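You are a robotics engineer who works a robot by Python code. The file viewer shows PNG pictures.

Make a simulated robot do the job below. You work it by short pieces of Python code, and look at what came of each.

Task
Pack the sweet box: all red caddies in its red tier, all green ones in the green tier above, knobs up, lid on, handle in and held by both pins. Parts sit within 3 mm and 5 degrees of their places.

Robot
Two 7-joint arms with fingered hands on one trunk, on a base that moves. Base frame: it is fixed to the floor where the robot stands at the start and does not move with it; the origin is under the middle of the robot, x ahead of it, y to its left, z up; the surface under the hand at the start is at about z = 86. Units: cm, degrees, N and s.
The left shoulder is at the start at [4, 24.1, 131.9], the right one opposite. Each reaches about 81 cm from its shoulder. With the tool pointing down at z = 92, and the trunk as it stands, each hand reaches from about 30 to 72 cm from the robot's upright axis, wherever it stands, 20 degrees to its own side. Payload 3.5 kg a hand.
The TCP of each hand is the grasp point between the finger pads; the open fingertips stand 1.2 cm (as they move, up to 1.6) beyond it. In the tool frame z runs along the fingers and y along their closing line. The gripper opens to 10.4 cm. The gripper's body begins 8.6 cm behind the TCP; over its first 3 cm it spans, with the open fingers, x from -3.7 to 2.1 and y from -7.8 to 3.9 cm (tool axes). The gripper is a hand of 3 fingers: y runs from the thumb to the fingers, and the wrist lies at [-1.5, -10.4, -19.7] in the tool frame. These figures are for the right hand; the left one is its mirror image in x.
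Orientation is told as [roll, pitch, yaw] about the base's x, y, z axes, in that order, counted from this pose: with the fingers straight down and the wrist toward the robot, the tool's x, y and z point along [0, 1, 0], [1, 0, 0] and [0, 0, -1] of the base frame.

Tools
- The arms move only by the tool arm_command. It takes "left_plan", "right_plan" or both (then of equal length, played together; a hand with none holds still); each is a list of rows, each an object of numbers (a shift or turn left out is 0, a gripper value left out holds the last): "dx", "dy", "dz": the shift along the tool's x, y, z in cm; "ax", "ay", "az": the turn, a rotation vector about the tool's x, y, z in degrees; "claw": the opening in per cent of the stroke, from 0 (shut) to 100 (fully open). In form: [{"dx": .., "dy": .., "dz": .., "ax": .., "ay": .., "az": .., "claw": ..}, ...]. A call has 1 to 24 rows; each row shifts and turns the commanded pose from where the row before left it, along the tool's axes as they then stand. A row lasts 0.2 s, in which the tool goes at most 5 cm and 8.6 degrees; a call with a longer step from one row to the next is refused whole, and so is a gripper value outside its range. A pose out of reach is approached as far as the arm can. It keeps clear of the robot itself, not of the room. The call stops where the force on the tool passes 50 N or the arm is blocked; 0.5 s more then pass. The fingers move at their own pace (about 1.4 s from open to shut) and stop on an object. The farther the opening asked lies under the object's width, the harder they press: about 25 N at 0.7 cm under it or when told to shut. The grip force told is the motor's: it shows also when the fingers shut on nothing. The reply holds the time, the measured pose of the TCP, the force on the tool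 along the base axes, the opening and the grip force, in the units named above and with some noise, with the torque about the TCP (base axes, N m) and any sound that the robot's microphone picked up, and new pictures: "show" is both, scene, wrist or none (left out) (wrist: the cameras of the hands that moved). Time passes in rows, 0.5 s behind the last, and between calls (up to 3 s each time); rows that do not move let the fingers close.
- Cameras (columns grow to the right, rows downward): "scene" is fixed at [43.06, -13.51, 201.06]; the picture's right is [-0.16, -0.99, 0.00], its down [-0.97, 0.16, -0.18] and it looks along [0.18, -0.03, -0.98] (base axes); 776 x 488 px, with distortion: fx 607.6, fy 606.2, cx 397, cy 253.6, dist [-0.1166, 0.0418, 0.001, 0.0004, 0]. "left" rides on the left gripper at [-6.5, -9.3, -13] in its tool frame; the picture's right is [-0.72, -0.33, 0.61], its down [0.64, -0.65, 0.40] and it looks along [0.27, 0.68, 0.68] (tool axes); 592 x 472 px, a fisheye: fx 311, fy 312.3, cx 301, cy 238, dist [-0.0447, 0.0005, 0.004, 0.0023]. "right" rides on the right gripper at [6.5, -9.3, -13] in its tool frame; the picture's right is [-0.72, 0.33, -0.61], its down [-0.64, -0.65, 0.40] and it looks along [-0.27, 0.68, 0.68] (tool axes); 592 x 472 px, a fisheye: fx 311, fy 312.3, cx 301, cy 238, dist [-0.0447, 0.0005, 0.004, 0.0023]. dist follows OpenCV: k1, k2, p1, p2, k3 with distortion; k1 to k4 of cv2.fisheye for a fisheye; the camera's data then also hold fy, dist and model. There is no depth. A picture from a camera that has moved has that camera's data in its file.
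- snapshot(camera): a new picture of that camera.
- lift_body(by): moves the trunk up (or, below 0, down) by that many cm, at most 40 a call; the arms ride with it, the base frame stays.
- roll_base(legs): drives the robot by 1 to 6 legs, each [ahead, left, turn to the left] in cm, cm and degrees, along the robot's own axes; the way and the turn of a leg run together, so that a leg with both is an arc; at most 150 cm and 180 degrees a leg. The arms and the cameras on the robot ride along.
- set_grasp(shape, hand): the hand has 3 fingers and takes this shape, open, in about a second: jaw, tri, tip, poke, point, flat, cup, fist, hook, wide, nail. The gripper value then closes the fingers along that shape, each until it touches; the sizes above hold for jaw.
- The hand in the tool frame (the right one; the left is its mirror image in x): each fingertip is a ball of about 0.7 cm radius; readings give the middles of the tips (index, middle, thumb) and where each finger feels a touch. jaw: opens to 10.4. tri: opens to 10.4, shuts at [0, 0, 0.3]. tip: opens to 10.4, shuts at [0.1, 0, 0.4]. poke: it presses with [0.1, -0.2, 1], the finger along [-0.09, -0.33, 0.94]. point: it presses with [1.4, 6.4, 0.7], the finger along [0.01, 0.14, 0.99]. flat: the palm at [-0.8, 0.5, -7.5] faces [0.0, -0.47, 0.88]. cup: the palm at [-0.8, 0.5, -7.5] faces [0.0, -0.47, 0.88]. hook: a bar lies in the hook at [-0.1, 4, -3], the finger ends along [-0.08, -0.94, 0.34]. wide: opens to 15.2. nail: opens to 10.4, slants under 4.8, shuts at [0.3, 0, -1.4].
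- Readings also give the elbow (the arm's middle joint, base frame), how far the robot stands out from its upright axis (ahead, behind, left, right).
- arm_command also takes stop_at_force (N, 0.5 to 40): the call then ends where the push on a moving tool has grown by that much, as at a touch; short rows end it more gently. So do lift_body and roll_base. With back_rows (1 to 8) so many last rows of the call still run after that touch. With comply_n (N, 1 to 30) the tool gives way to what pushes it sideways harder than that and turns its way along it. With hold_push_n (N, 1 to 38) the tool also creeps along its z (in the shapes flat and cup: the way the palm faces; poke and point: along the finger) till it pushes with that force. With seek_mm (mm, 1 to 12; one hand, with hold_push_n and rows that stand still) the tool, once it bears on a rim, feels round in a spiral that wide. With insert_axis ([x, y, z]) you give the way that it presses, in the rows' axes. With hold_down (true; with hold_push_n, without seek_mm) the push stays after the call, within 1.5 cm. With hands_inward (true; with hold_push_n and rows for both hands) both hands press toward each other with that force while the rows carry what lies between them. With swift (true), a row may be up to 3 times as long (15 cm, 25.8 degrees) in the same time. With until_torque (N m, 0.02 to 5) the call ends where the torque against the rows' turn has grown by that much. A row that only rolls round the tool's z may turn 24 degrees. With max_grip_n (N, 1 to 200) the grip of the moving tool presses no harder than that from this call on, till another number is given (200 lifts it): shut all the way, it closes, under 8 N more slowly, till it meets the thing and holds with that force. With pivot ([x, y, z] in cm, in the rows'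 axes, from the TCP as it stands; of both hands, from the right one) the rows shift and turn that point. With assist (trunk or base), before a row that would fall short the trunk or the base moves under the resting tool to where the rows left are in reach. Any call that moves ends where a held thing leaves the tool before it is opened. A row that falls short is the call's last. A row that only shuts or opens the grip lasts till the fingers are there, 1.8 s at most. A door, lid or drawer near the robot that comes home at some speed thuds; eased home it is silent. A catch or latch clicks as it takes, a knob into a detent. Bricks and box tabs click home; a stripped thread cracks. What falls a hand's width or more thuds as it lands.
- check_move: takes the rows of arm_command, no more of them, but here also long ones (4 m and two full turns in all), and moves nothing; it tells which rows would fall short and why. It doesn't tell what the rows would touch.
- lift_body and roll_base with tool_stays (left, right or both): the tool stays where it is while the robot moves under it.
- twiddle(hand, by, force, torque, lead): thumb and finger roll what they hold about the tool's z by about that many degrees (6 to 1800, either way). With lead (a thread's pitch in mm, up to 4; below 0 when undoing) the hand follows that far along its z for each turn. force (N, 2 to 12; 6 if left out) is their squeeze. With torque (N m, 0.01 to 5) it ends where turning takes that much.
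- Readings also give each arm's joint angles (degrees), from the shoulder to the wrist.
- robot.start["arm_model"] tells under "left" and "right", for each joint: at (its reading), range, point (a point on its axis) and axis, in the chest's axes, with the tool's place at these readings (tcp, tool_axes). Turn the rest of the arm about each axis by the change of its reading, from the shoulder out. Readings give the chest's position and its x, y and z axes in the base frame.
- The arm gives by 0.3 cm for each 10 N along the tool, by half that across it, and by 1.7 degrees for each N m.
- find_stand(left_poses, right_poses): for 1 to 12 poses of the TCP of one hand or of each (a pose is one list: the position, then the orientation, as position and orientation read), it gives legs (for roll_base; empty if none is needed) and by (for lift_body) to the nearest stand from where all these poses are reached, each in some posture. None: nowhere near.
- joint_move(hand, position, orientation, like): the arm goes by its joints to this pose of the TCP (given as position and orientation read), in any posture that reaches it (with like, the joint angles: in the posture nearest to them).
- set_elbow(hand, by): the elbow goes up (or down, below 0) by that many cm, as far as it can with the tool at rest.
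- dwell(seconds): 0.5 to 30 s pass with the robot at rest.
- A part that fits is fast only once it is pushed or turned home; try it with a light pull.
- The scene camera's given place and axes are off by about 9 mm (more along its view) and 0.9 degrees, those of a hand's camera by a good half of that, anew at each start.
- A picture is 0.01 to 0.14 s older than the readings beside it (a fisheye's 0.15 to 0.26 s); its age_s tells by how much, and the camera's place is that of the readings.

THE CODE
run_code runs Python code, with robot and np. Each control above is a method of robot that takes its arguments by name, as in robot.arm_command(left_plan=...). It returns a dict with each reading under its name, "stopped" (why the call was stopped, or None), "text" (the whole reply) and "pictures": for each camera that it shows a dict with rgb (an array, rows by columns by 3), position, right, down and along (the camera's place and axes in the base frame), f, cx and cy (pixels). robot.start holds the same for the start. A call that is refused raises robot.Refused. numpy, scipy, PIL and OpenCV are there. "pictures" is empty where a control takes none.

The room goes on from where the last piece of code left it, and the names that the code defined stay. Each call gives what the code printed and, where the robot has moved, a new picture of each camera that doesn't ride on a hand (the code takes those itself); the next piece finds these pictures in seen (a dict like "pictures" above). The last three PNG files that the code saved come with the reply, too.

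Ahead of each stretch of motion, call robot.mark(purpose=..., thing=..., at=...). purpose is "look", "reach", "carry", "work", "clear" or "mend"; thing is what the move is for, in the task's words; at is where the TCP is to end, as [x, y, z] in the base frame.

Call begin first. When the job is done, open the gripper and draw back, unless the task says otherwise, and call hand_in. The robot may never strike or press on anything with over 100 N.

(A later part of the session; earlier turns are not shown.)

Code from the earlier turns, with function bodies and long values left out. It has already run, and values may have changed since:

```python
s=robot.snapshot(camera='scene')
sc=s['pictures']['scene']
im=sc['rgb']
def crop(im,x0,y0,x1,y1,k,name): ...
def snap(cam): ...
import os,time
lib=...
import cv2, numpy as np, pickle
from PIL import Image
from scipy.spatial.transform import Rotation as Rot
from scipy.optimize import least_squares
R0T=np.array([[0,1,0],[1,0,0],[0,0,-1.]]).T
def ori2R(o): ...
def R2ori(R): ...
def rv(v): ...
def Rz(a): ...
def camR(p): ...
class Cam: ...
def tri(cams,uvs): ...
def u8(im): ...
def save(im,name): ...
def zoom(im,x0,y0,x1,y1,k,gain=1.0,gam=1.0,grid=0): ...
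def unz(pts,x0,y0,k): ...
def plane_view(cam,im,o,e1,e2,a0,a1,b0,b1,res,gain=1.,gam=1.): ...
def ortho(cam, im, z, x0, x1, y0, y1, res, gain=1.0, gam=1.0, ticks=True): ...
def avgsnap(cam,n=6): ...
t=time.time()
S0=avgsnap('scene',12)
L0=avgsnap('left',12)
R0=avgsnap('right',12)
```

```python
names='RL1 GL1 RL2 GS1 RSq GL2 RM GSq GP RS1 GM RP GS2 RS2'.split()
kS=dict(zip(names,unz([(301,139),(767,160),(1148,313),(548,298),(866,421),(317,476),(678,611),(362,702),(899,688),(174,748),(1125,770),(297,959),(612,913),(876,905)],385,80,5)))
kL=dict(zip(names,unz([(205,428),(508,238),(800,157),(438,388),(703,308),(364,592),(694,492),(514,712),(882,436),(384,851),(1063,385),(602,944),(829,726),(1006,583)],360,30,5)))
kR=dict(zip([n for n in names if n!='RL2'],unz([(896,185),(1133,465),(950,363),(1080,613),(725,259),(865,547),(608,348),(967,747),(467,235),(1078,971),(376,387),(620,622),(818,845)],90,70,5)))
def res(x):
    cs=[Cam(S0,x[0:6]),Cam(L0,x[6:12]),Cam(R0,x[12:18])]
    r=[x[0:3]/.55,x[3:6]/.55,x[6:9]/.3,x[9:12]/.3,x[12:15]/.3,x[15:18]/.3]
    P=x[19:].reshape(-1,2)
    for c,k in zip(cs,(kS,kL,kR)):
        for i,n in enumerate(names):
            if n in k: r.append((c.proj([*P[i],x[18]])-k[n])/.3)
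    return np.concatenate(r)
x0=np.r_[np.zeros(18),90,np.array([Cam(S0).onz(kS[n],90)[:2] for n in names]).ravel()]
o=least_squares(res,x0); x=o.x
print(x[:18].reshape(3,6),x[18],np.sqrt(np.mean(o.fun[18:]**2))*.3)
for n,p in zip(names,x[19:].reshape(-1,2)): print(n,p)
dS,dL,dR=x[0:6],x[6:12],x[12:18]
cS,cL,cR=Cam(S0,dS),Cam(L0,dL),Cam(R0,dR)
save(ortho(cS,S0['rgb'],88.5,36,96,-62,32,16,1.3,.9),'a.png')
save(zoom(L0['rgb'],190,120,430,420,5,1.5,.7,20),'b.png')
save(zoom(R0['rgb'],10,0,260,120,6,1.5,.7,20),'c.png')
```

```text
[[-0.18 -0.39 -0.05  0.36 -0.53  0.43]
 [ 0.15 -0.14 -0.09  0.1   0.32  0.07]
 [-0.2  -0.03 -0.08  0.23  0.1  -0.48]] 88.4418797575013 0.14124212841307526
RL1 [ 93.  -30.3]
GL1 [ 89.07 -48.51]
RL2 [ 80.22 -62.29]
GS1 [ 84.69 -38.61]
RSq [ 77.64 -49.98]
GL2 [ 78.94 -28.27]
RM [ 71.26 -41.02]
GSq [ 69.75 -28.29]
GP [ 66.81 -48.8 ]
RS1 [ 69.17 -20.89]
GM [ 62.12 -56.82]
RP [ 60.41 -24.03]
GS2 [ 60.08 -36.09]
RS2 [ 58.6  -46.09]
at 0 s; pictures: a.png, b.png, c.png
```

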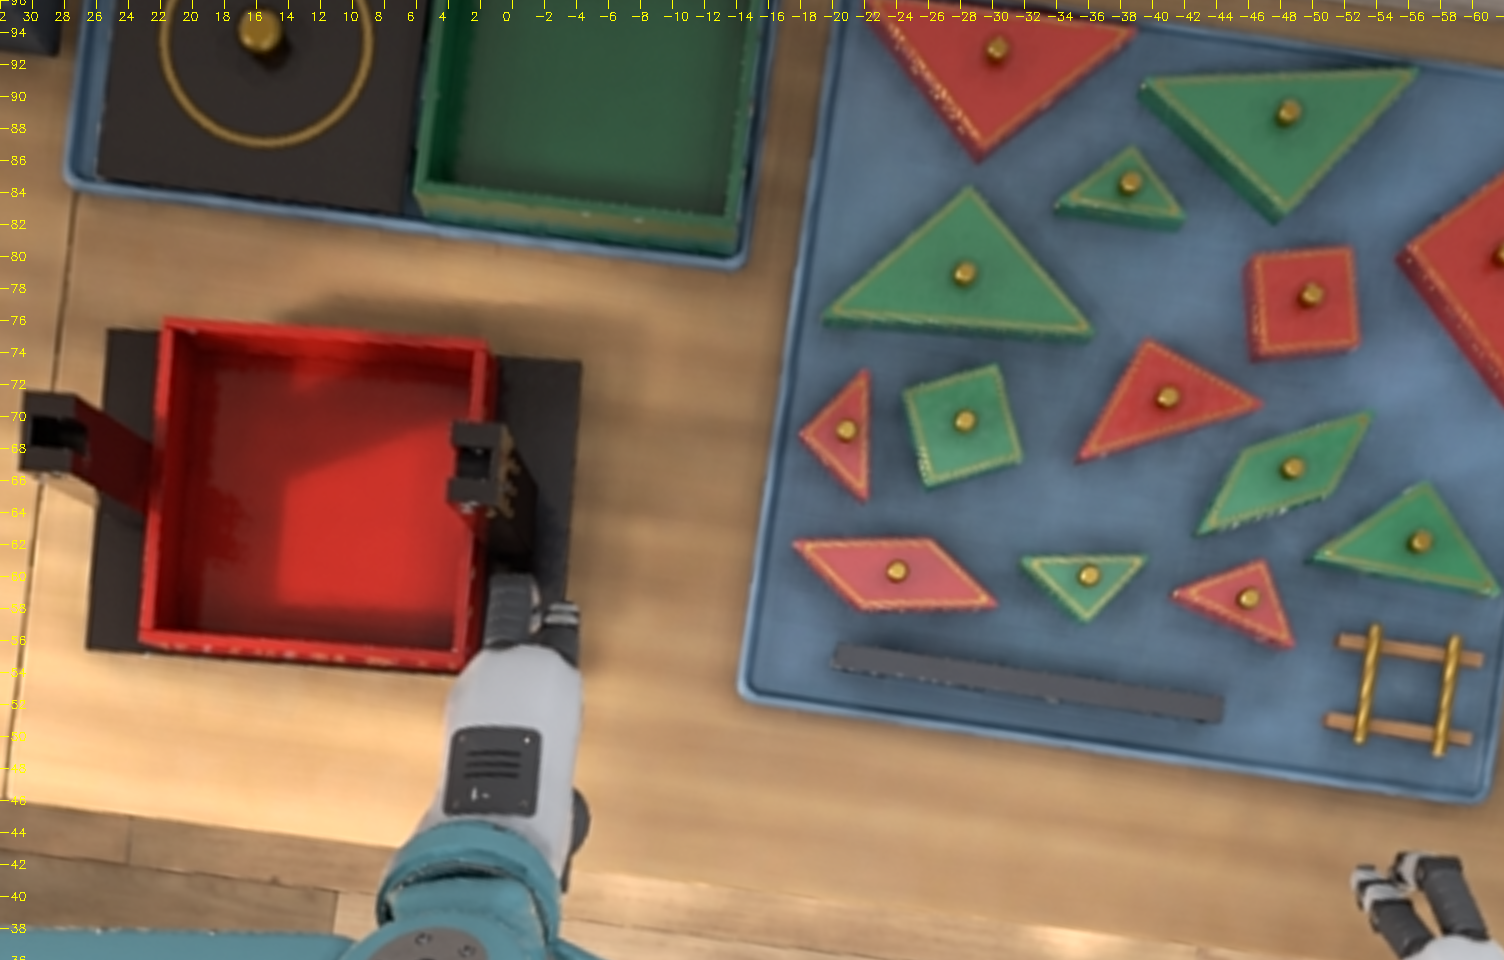

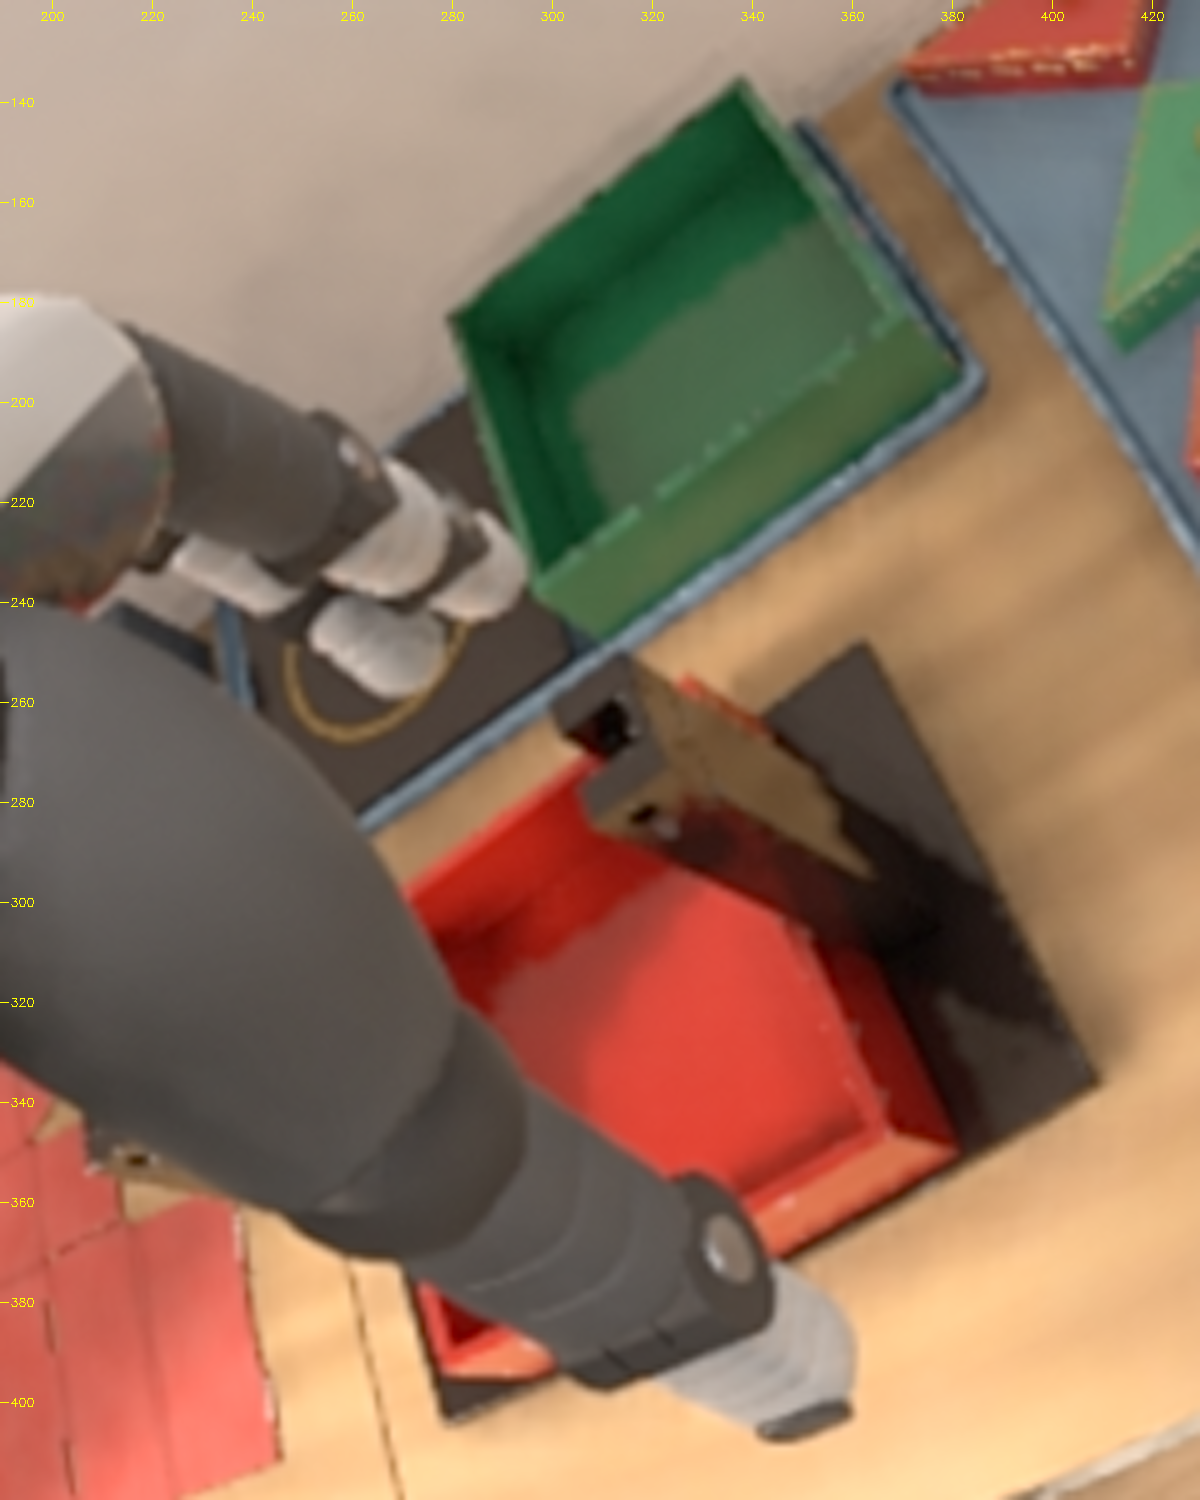

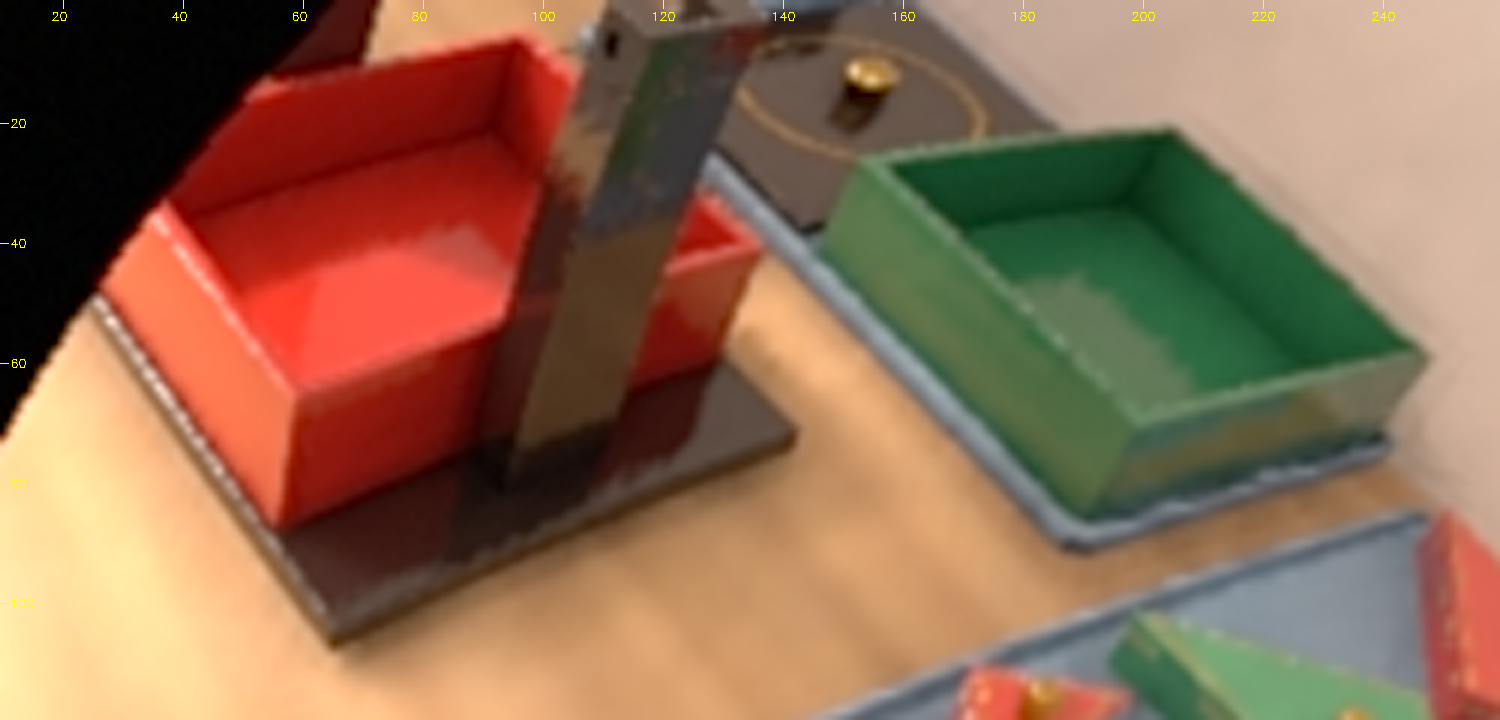

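```python
def T3(name,s=None,l=None,r=None):
    cs=[];us=[]
    for c,u in((cS,s),(cL,l),(cR,r)):
        if u is not None: cs.append(c);us.append(np.array(u))
    X=tri(cs,us); print(name,X,[np.round(c.proj(X)-u,1) for c,u in zip(cs,us)]); return X
sb=lambda u,v:unz((u,v),140,70,5); lb=lambda u,v:unz((u,v),190,120,5); rb=lambda u,v:unz((u,v),10,0,6)
sa=lambda u,v:unz((u,v),385,80,5); la=lambda u,v:unz((u,v),360,30,5); ra=lambda u,v:unz((u,v),90,70,5)
T3('red near right top',sb(836,1293),lb(886,1133),rb(297,398))
T3('red far right top',sb(800,757),lb(692,676),rb(764,240))
T3('red far left top',sb(278,806),None,rb(524,34))
T3('red near left top',sb(298,1334),lb(445,1366),None)
T3('red near right bottom',None,lb(960,1153),rb(280,530))
T3('plate far right top',sb(955,763),lb(863,641),rb(797,430))
T3('plate near right top',None,lb(1100,1082),rb(336,634))
T3('plate near left top',sb(214,1360),lb(447,1422),None)
T3('green far right',sb(1143,45),lb(742,76),rb(1430,355))
T3('green far left',sb(650,76),lb(447,317),rb(1172,127))
T3('green near left',sb(650,548),lb(535,588),rb(860,158))
T3('green near right',sb(1168,520),lb(905,318),rb(1140,425))
T3('green near right bottom',None,lb(955,370),rb(1090,518))
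T3('lid knob',sb(385,353),None,rb(870,75))
T3('post R top far right',sb(842,884),lb(626,652),None)
T3('post R top far left',sb(760,890),lb(550,708),None)
T3('post R top near left',sb(766,1020),lb(585,812),None)
T3('post R top near right',sb(848,1014),lb(668,762),None)
T3('post R hole',None,lb(645,815),rb(611,44))
T3('table corner',(637,77),la(697,48),None)
T3('bar near left top',sa(220,1128),la(640,1160),ra(177,435))
T3('bar far left top',sa(221,1095),la(614,1128),ra(212,409))
T3('bar far right top',sa(872,1070),la(1113,722),ra(690,964))
T3('bar hole L',None,la(660,1158),ra(190,467))
T3('bar hole R',None,la(1123,785),ra(628,977))
T3('pin1 near',sa(1102,1106),None,ra(856,1196))
T3('pin1 far',sa(1086,912),None,ra(962,1050))
T3('pin2 near',sa(1232,1104),None,ra(960,1301))
T3('pin2 far',sa(1215,909),None,ra(1056,1152))
T3('RP corner left top',sa(120,943),la(441,1042),ra(291,268))
T3('RP corner right top',sa(474,985),la(769,870),ra(468,550))
T3('RP corner near top',sa(250,1030),la(603,1043),ra(280,398))
T3('RP corner near bot',None,la(612,1074),ra(268,436))
T3('GSq near bottom',None,la(557,855),ra(482,409))
T3('GSq near top',sa(322,818),la(548,820),ra(497,375))
save(ortho(cS,S0['rgb'],87,36,106,-70,36,14,1.3,.9),'a.png')
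```

```text
red near right top [54.05  2.44 91.89] [array([ 0.1, -1.4]), array([1.1, 0.4]), array([-0.8, -0.4])]
red far right top [73.65  1.04 91.82] [array([0.1, 0.6]), array([-0.9, -0.9]), array([-0.4,  0.6])]
red far left top [75.56 21.05 91.06] [array([ 0.1, -0.1]), array([-0.1, -0. ])]
red near left top [55.76 22.32 91.13] [array([ 0.5, -0.9]), array([-0.2,  0.9])]
red near right bottom [54.21  2.44 86.36] [array([-0. , -0.7]), array([-0.6,  0.2])]
plate far right top [73.95 -4.1  86.01] [array([-0.3,  0.7]), array([-0.4, -0.6]), array([0.1, 0.4])]
plate near right top [53.39 -2.85 86.1 ] [array([-0. , -0.3]), array([-0.3,  0.1])]
plate near left top [55.85 27.61 85.49] [array([ 0.2, -0.5]), array([-0.1,  0.4])]
green far right [100.63 -16.09  90.79] [array([-0.2,  0.3]), array([-0.4, -0.4]), array([-0.1,  0.3])]
green far left [103.1    3.4   90.53] [array([ 0.3, -0.2]), array([-0.2, -0.1]), array([-0.3,  0. ])]
green near left [83.24  5.58 90.96] [array([ 0.8, -0.4]), array([-0.5,  0.6]), array([-0., -0.])]
green near right [ 80.85 -13.88  90.94] [array([-0.5, -0.1]), array([ 0.3, -1.1]), array([-0.8,  0.2])]
green near right bottom [ 81.46 -13.92  85.89] [array([-0.1, -0.2]), array([-0.2,  0.1])]
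lid knob [94.53 15.96 87.65] [array([ 0.1, -0.1]), array([-0.1, -0. ])]
post R top far right [ 66.01  -1.3  103.46] [array([ 0.1, -0. ]), array([-0.1,  0.1])]
post R top far left [ 66.23   1.46 103.56] [array([-0.3,  0.2]), array([ 0.2, -0.3])]
post R top near left [ 61.79   1.59 104.37] [array([ 0.5, -0.4]), array([-0.4,  0.6])]
post R top near right [ 61.59  -1.03 104.01] [array([ 0.5, -0.3]), array([-0.4,  0.6])]
post R hole [ 61.62   0.51 103.  ] [array([-0.1, -0.8]), array([-0.6,  0.2])]
table corner [ 95.27 -72.72  84.3 ] [array([-0.2, -0.1]), array([ 0.2, -0. ])]
bar near left top [ 54.59 -20.23  86.66] [array([0.6, 0.7]), array([-1.1,  0.4]), array([0.6, 0.1])]
bar far left top [ 55.88 -20.37  87.15] [array([0. , 0.2]), array([-0.3, -0.4]), array([-0.2,  0.2])]
bar far right top [ 52.55 -45.02  86.95] [array([0.4, 0.4]), array([-0.5, -0. ]), array([ 0.1, -0. ])]
bar hole L [ 54.37 -21.11  85.97] [array([-0.1, -0.4]), array([-0.3,  0.1])]
bar hole R [ 50.93 -43.65  86.37] [array([-0.1, -0.4]), array([-0.4,  0.2])]
pin1 near [ 49.76 -53.65  86.71] [array([ 0.7, -0.1]), array([-0.7, -0.4])]
pin1 far [ 57.24 -54.77  86.59] [array([ 0.5, -0.1]), array([-0.4, -0.3])]
pin2 near [ 48.93 -58.64  86.76] [array([ 0.5, -0. ]), array([-0.5, -0.4])]
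pin2 far [ 56.49 -59.89  86.45] [array([ 0.5, -0. ]), array([-0.4, -0.3])]
RP corner left top [ 62.21 -17.7   87.88] [array([ 0.6, -0.3]), array([-0.3, -0.1]), array([-0.6,  0. ])]
RP corner right top [ 58.32 -30.51  87.88] [array([ 0.2, -0. ]), array([-0.2, -0.4]), array([-0.5,  0.1])]
RP corner near top [ 58.06 -21.84  87.58] [array([-0. ,  0.3]), array([-0.1,  0.7]), array([ 0.8, -0.1])]
RP corner near bot [ 57.99 -21.85  85.45] [array([-0. , -0.1]), array([-0.1,  0. ])]
GSq near bottom [ 66.07 -26.19  85.12] [array([-0.1, -0.4]), array([-0.3,  0.1])]
GSq near top [ 65.76 -26.14  87.56] [array([ 0.5, -0.4]), array([0.2, 0.9]), array([ 0.2, -0.5])]
at 0 s; pictures: a.png
```

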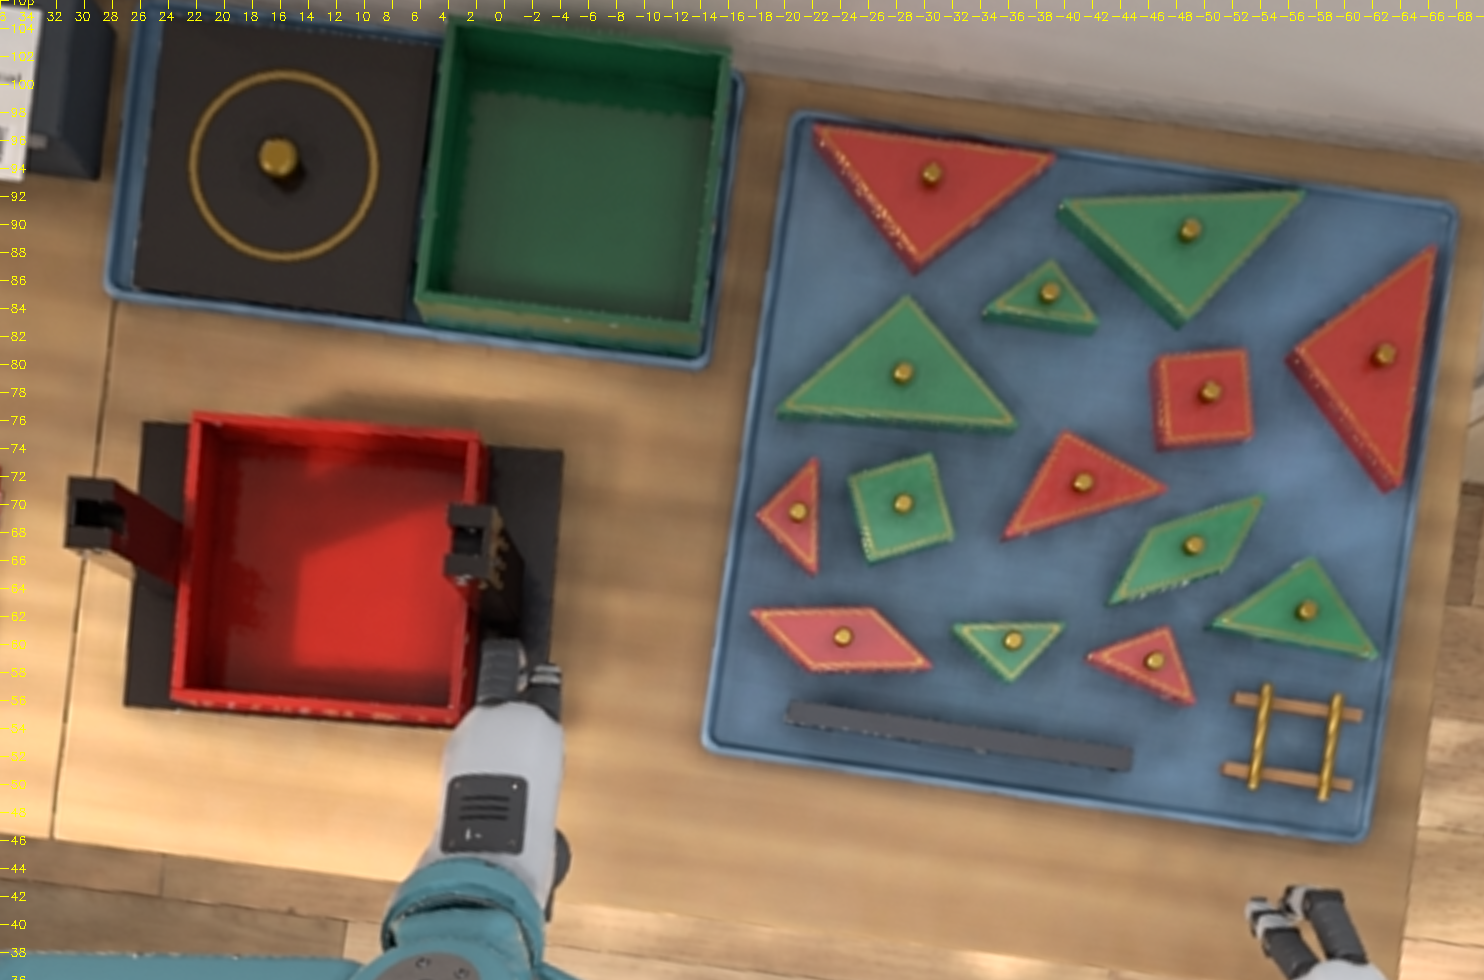

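```python
def fs(l=None,r=None):
    kw={}
    if l: kw['left_poses']=l
    if r: kw['right_poses']=r
    try:
        o=robot.find_stand(**kw); print(o['text'][:400].replace('\n',' | ')); return o
    except robot.Refused as e: print('refused',e)
t=time.time()
fs(r=[[93,-30,89,0,0,0]])
fs(r=[[93,-30,89,0,0,0],[65,12,92,0,0,20]])
fs(r=[[93,-30,89,0,0,0],[89,-48,89,0,0,-20],[80,-62,89,0,0,-30],[65,12,92,0,0,20],[70,12,92,0,0,20],[65,18,92,0,0,20]])
fs(r=[[80,-62,89,0,0,-30],[65,12,92,0,0,20]])
fs(l=[[94.5,16,89,0,0,0],[65,12,101,0,0,0]])
fs(l=[[82,-4,89,0,0,-7],[55,12,101,0,0,0]])
fs(r=[[82,-4,89,0,0,-7],[55,12,101,0,0,0]])
print(time.time()-t)
```

```text
legs: [[15.0, -7.5, 0.0], [0.0, 0.0, 30.0]] | by: -30.0
legs: [[22.5, 7.5, 0.0], [0.0, 0.0, 15.0]] | by: -20.0
legs: [[15.0, -22.5, 0.0], [0.0, 0.0, 60.0]] | by: -10.0
legs: [[7.5, -15.0, 0.0], [0.0, 0.0, 30.0]] | by: -30.0
legs: [[15.0, 0.0, 0.0], [0.0, 0.0, -30.0]] | by: -30.0
legs: [[7.5, -7.5, 0.0], [0.0, 0.0, -15.0]] | by: -40.0
legs: [[22.5, 7.5, 0.0]] | by: -10.0
1.450166940689087
at 0 s; pictures: scene
```

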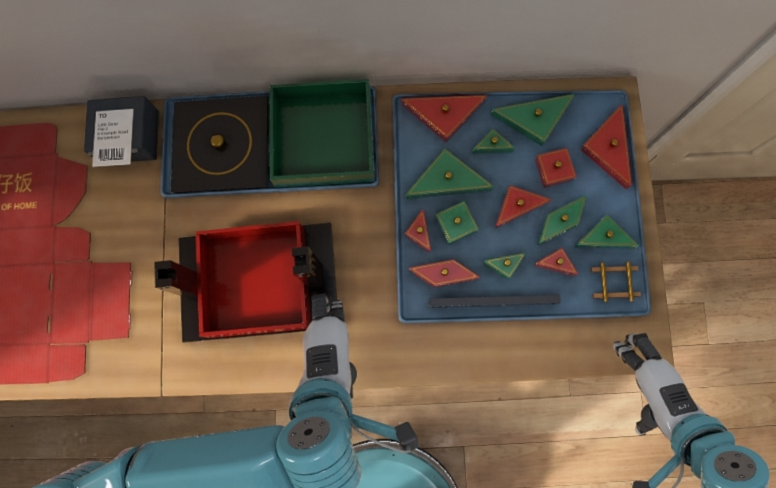

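```python
lib2 = r'''
class Arm:
    def __init__(s,m):
        s.at=np.array(m['at']);s.rng=np.array(m['range']);s.pt=np.array(m['point']);s.ax=np.array(m['axis']);s.ax/=np.linalg.norm(s.ax,axis=1,keepdims=True)
        s.tcp=np.array(m['tcp']);M=np.array(m['tool_axes']).T;u,_,vt=np.linalg.svd(M);s.T=u@vt
        s.K=[np.array([[0,-a[2],a[1]],[a[2],0,-a[0]],[-a[1],a[0],0]]) for a in s.ax]; s.K2=[k@k for k in s.K]
    def fk(s,q,full=False):
        R=np.eye(3);t=np.zeros(3);P=[];A=[]
        d=np.radians(q-s.at); sn=np.sin(d); cs=1-np.cos(d)
        for i in range(7):
            P.append(R@s.pt[i]+t);A.append(R@s.ax[i])
            Ri=np.eye(3)+sn[i]*s.K[i]+cs[i]*s.K2[i]
            t=t+R@(s.pt[i]-Ri@s.pt[i]);R=R@Ri
        if full: return R@s.tcp+t,R@s.T,np.array(P),np.array(A)
        return R@s.tcp+t,R@s.T
    def ik(s,p,R,q0,it=60,marg=2):
        q=np.array(q0,float);lo=s.rng[:,0]+marg;hi=s.rng[:,1]-marg
        for k in range(it):
            a,B,P,A=s.fk(q,True)
            e=np.r_[p-a,20*Rot.from_matrix(R@B.T).as_rotvec()]
            if np.linalg.norm(e)<.02: break
            J=np.r_[np.cross(A,a-P).T,20*A.T]
            w=np.ones(7)
            for _ in range(3):
                Jw=J*w
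                dq=np.degrees(w*(Jw.T@np.linalg.solve(Jw@Jw.T+(.3+.05*e@e)*np.eye(6),e)))
                bad=((q<=lo+1e-6)&(dq<0))|((q>=hi-1e-6)&(dq>0))
                if not bad.any(): break
                w[bad]=0
            m=np.abs(dq).max()
            if m>20:dq*=20/m
            q=np.clip(q+dq,lo,hi)
        return q,np.linalg.norm(e)
def chest(o):
    M=np.array(o['chest axes']).T;u,_,vt=np.linalg.svd(M);return np.array(o['chest position']),u@vt
def pose(o,h): return np.array(o[h+'_position']),ori2R(o[h+'_orientation'])
def rows_from(p0,R0,poses,claws=None):
    rows=[];p,R=np.array(p0,float),R0
    for i,(p1,R1) in enumerate(poses):
        d=R.T@(np.array(p1)-p);a=np.degrees(Rot.from_matrix(R.T@R1).as_rotvec())
        r=dict(dx=float(d[0]),dy=float(d[1]),dz=float(d[2]),ax=float(a[0]),ay=float(a[1]),az=float(a[2]))
        if claws is not None and claws[i] is not None:r['claw']=float(claws[i])
        rows.append(r);p,R=np.array(p1,float),R1
    return rows
'''
open('lib2.py','w').write(lib2); exec(lib2)
arms={h:Arm(robot.start['arm_model'][h]) for h in('left','right')}
st=robot.start
for h in arms:
    cp,cR_=chest(st); a,B,P,A=arms[h].fk(np.array(st[h+'_joint angles']),True)
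    print(cp+cR_@a,R2ori(cR_@B)); print(P); print(np.linalg.norm(P[3]-P[1]),np.linalg.norm(P[5]-P[3]))
    print('in tool',(P[4:]-a)@B,A[4:]@B)
p,R=pose(st,'right')
for tgt in ([70,-30,92],[75,-30,92],[80,-30,92],[85,-30,92],[93,-30,92]):
    o=robot.check_move(right_plan=rows_from(p,R,[(tgt,ori2R([0,0,0]))])); print(tgt,o['text'])
print(o.keys())
```

```text
[ 46.98  -5.99 122.11] [-0.02 -0.01  0.11]
[[ 2.   17.35  0.  ]
 [ 2.   24.05  0.  ]
 [10.87 24.54  1.72]
 [31.61 22.86  6.28]
 [34.26 14.14  8.43]
 [33.89 -4.49 11.8 ]
 [37.43 -4.48  7.6 ]]
30.29656915333769 27.990895179309756
in tool [[ 20.13 -10.22 -16.35]
 [  1.5  -10.44 -19.72]
 [  1.5   -7.14 -15.34]] [[ 0.98  0.01  0.18]
 [ 0.1   0.79 -0.6 ]
 [ 0.   -0.6  -0.8 ]]
[ 35.06 -44.71 115.5 ] [ 0.02 -0.09 -0.1 ]
[[  2.   -17.35   0.  ]
 [  2.   -24.05   0.  ]
 [  1.59 -29.02   7.55]
 [  2.92 -42.12  24.3 ]
 [ 10.03 -44.91  18.88]
 [ 22.32 -46.21   4.54]
 [ 25.87 -46.21   0.34]]
30.294786522065216 27.98765077846044
in tool [[ -0.23 -21.91 -34.73]
 [ -1.52 -10.44 -19.72]
 [ -1.51  -7.13 -15.33]] [[-0.07  0.61  0.79]
 [ 0.1   0.79 -0.6 ]
 [-0.    0.6   0.8 ]]
[70, -30, 92] right hand would fall short: row 1 (row 1: joint 1, 2 at its end (1 is at the shoulder); short by 13.7 cm and 0.0 degrees; the last pose is in reach with the trunk moved by -15.0 cm; with assist the robot looks for a place from which the rows are in reach)
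right fingertips at the last pose, as now bent (base frame): [[75.8, -29.4, 91.6], [75.9, -31.1, 91.5], [64.1, -30.0, 91.7]]
[75, -30, 92] right hand would fall short: row 1 (row 1: joint 1, 2 at its end (1 is at the shoulder); short by 17.6 cm and 0.0 degrees; the last pose is in reach with the trunk moved by -25.0 cm; with assist the robot looks for a place from which the rows are in reach)
right fingertips at the last pose, as now bent (base frame): [[80.8, -29.4, 91.6], [80.9, -31.1, 91.5], [69.1, -30.0, 91.7]]
[80, -30, 92] right hand would fall short: row 1 (row 1: joint 1, 2 at its end (1 is at the shoulder); short by 21.7 cm and 0.0 degrees; the last pose is in reach with the trunk moved by -30.0 cm; with assist the robot looks for a place from which the rows are in reach)
right fingertips at the last pose, as now bent (base frame): [[85.8, -29.4, 91.6], [85.9, -31.1, 91.5], [74.1, -30.0, 91.7]]
[85, -30, 92] right hand would fall short: row 1 (row 1: joint 1, 2 at its end (1 is at the shoulder); short by 25.9 cm and 0.0 degrees; no clear posture reaches the last pose from here; it does with the base 10.0 cm ahead and 0.0 to the left and the trunk moved by -30.0; with assist the robot looks for a place from which the rows are in reach)
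right fingertips at the last pose, as now bent (base frame): [[90.8, -29.4, 91.6], [90.9, -31.1, 91.5], [79.1, -30.0, 91.7]]
[93, -30, 92] right hand would fall short: row 1 (row 1: joint 1, 2 at its end (1 is at the shoulder); short by 32.9 cm and 0.0 degrees; no clear posture reaches the last pose from here; it does with the base 20.0 cm ahead and 0.0 to the left and the trunk moved by -30.0; with assist the robot looks for a place from which the rows are in reach)
right fingertips at the last pose, as now bent (base frame): [[98.8, -29.4, 91.6], [98.9, -31.1, 91.5], [87.1, -30.0, 91.7]]
dict_keys(['stopped', 'text', 'right hand would fall short', 'right fingertips at the last pose, as now bent (base frame)', 'pictures'])
at 0 s; pictures: scene
```

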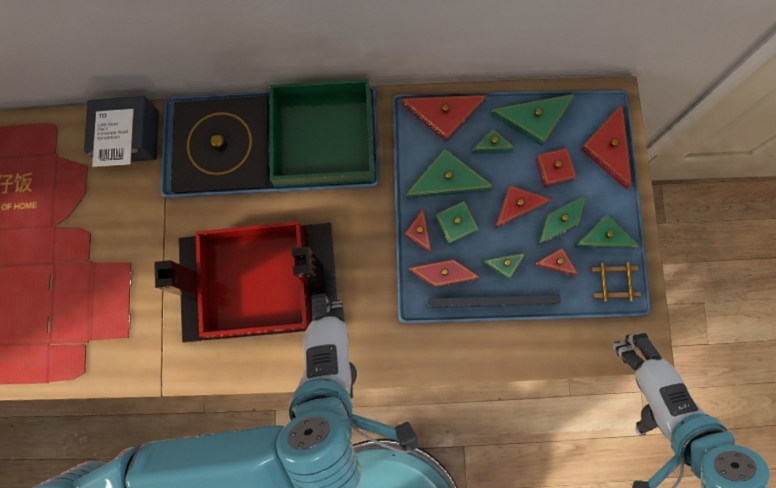

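```python
import re
def probe(x,z,y=-24.05+1.5):
    o=robot.check_move(right_plan=rows_from(p,R,[([x,y,z],ori2R([0,0,0]))])); t=o['text']
    m=re.search(r'in reach with the trunk moved by (-?[\d.]+)',t)
    if m: return float(m.group(1))
    if 'no clear posture' in t: return None
    return 0
t=time.time()
for z in (92,75):
    last='x'
    for x in np.arange(50,98,1.0):
        v=probe(x,z)
        if v!=last: print(z,x,v); last=v
        if v is None and x>75: break
print(time.time()-t)
```

```text
92 50.0 0
92 70.0 -15.0
92 73.0 -20.0
92 75.0 -25.0
92 76.0 -15.0
92 77.0 -30.0
92 78.0 -20.0
92 79.0 -25.0
92 81.0 -30.0
92 82.0 -35.0
92 83.0 -40.0
92 84.0 None
75 50.0 0
75 60.0 -10.0
75 64.0 -15.0
75 68.0 -20.0
75 72.0 -25.0
75 75.0 -30.0
75 78.0 -35.0
75 81.0 -40.0
75 83.0 -35.0
75 85.0 -40.0
75 87.0 None
9.154350280761719
at 0 s; pictures: scene
```

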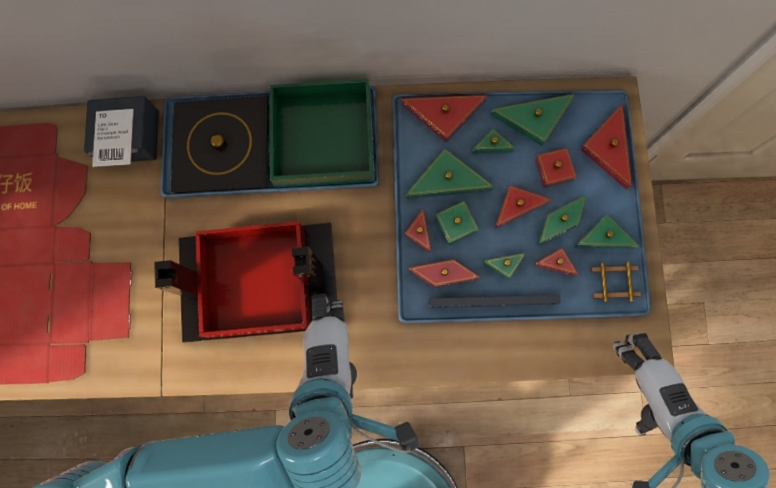

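```python
save(zoom(S0['rgb'],270,280,430,488,6,1.3,.8,20),'a.png')
save(zoom(S0['rgb'],600,320,776,488,6,1.3,.8,20),'b.png')
save(ortho(cS,S0['rgb'],87.7,46,99,-68,-15,26,1.3,.9),'c.png')
```

```text
at 0 s; pictures: a.png, b.png, c.png
```

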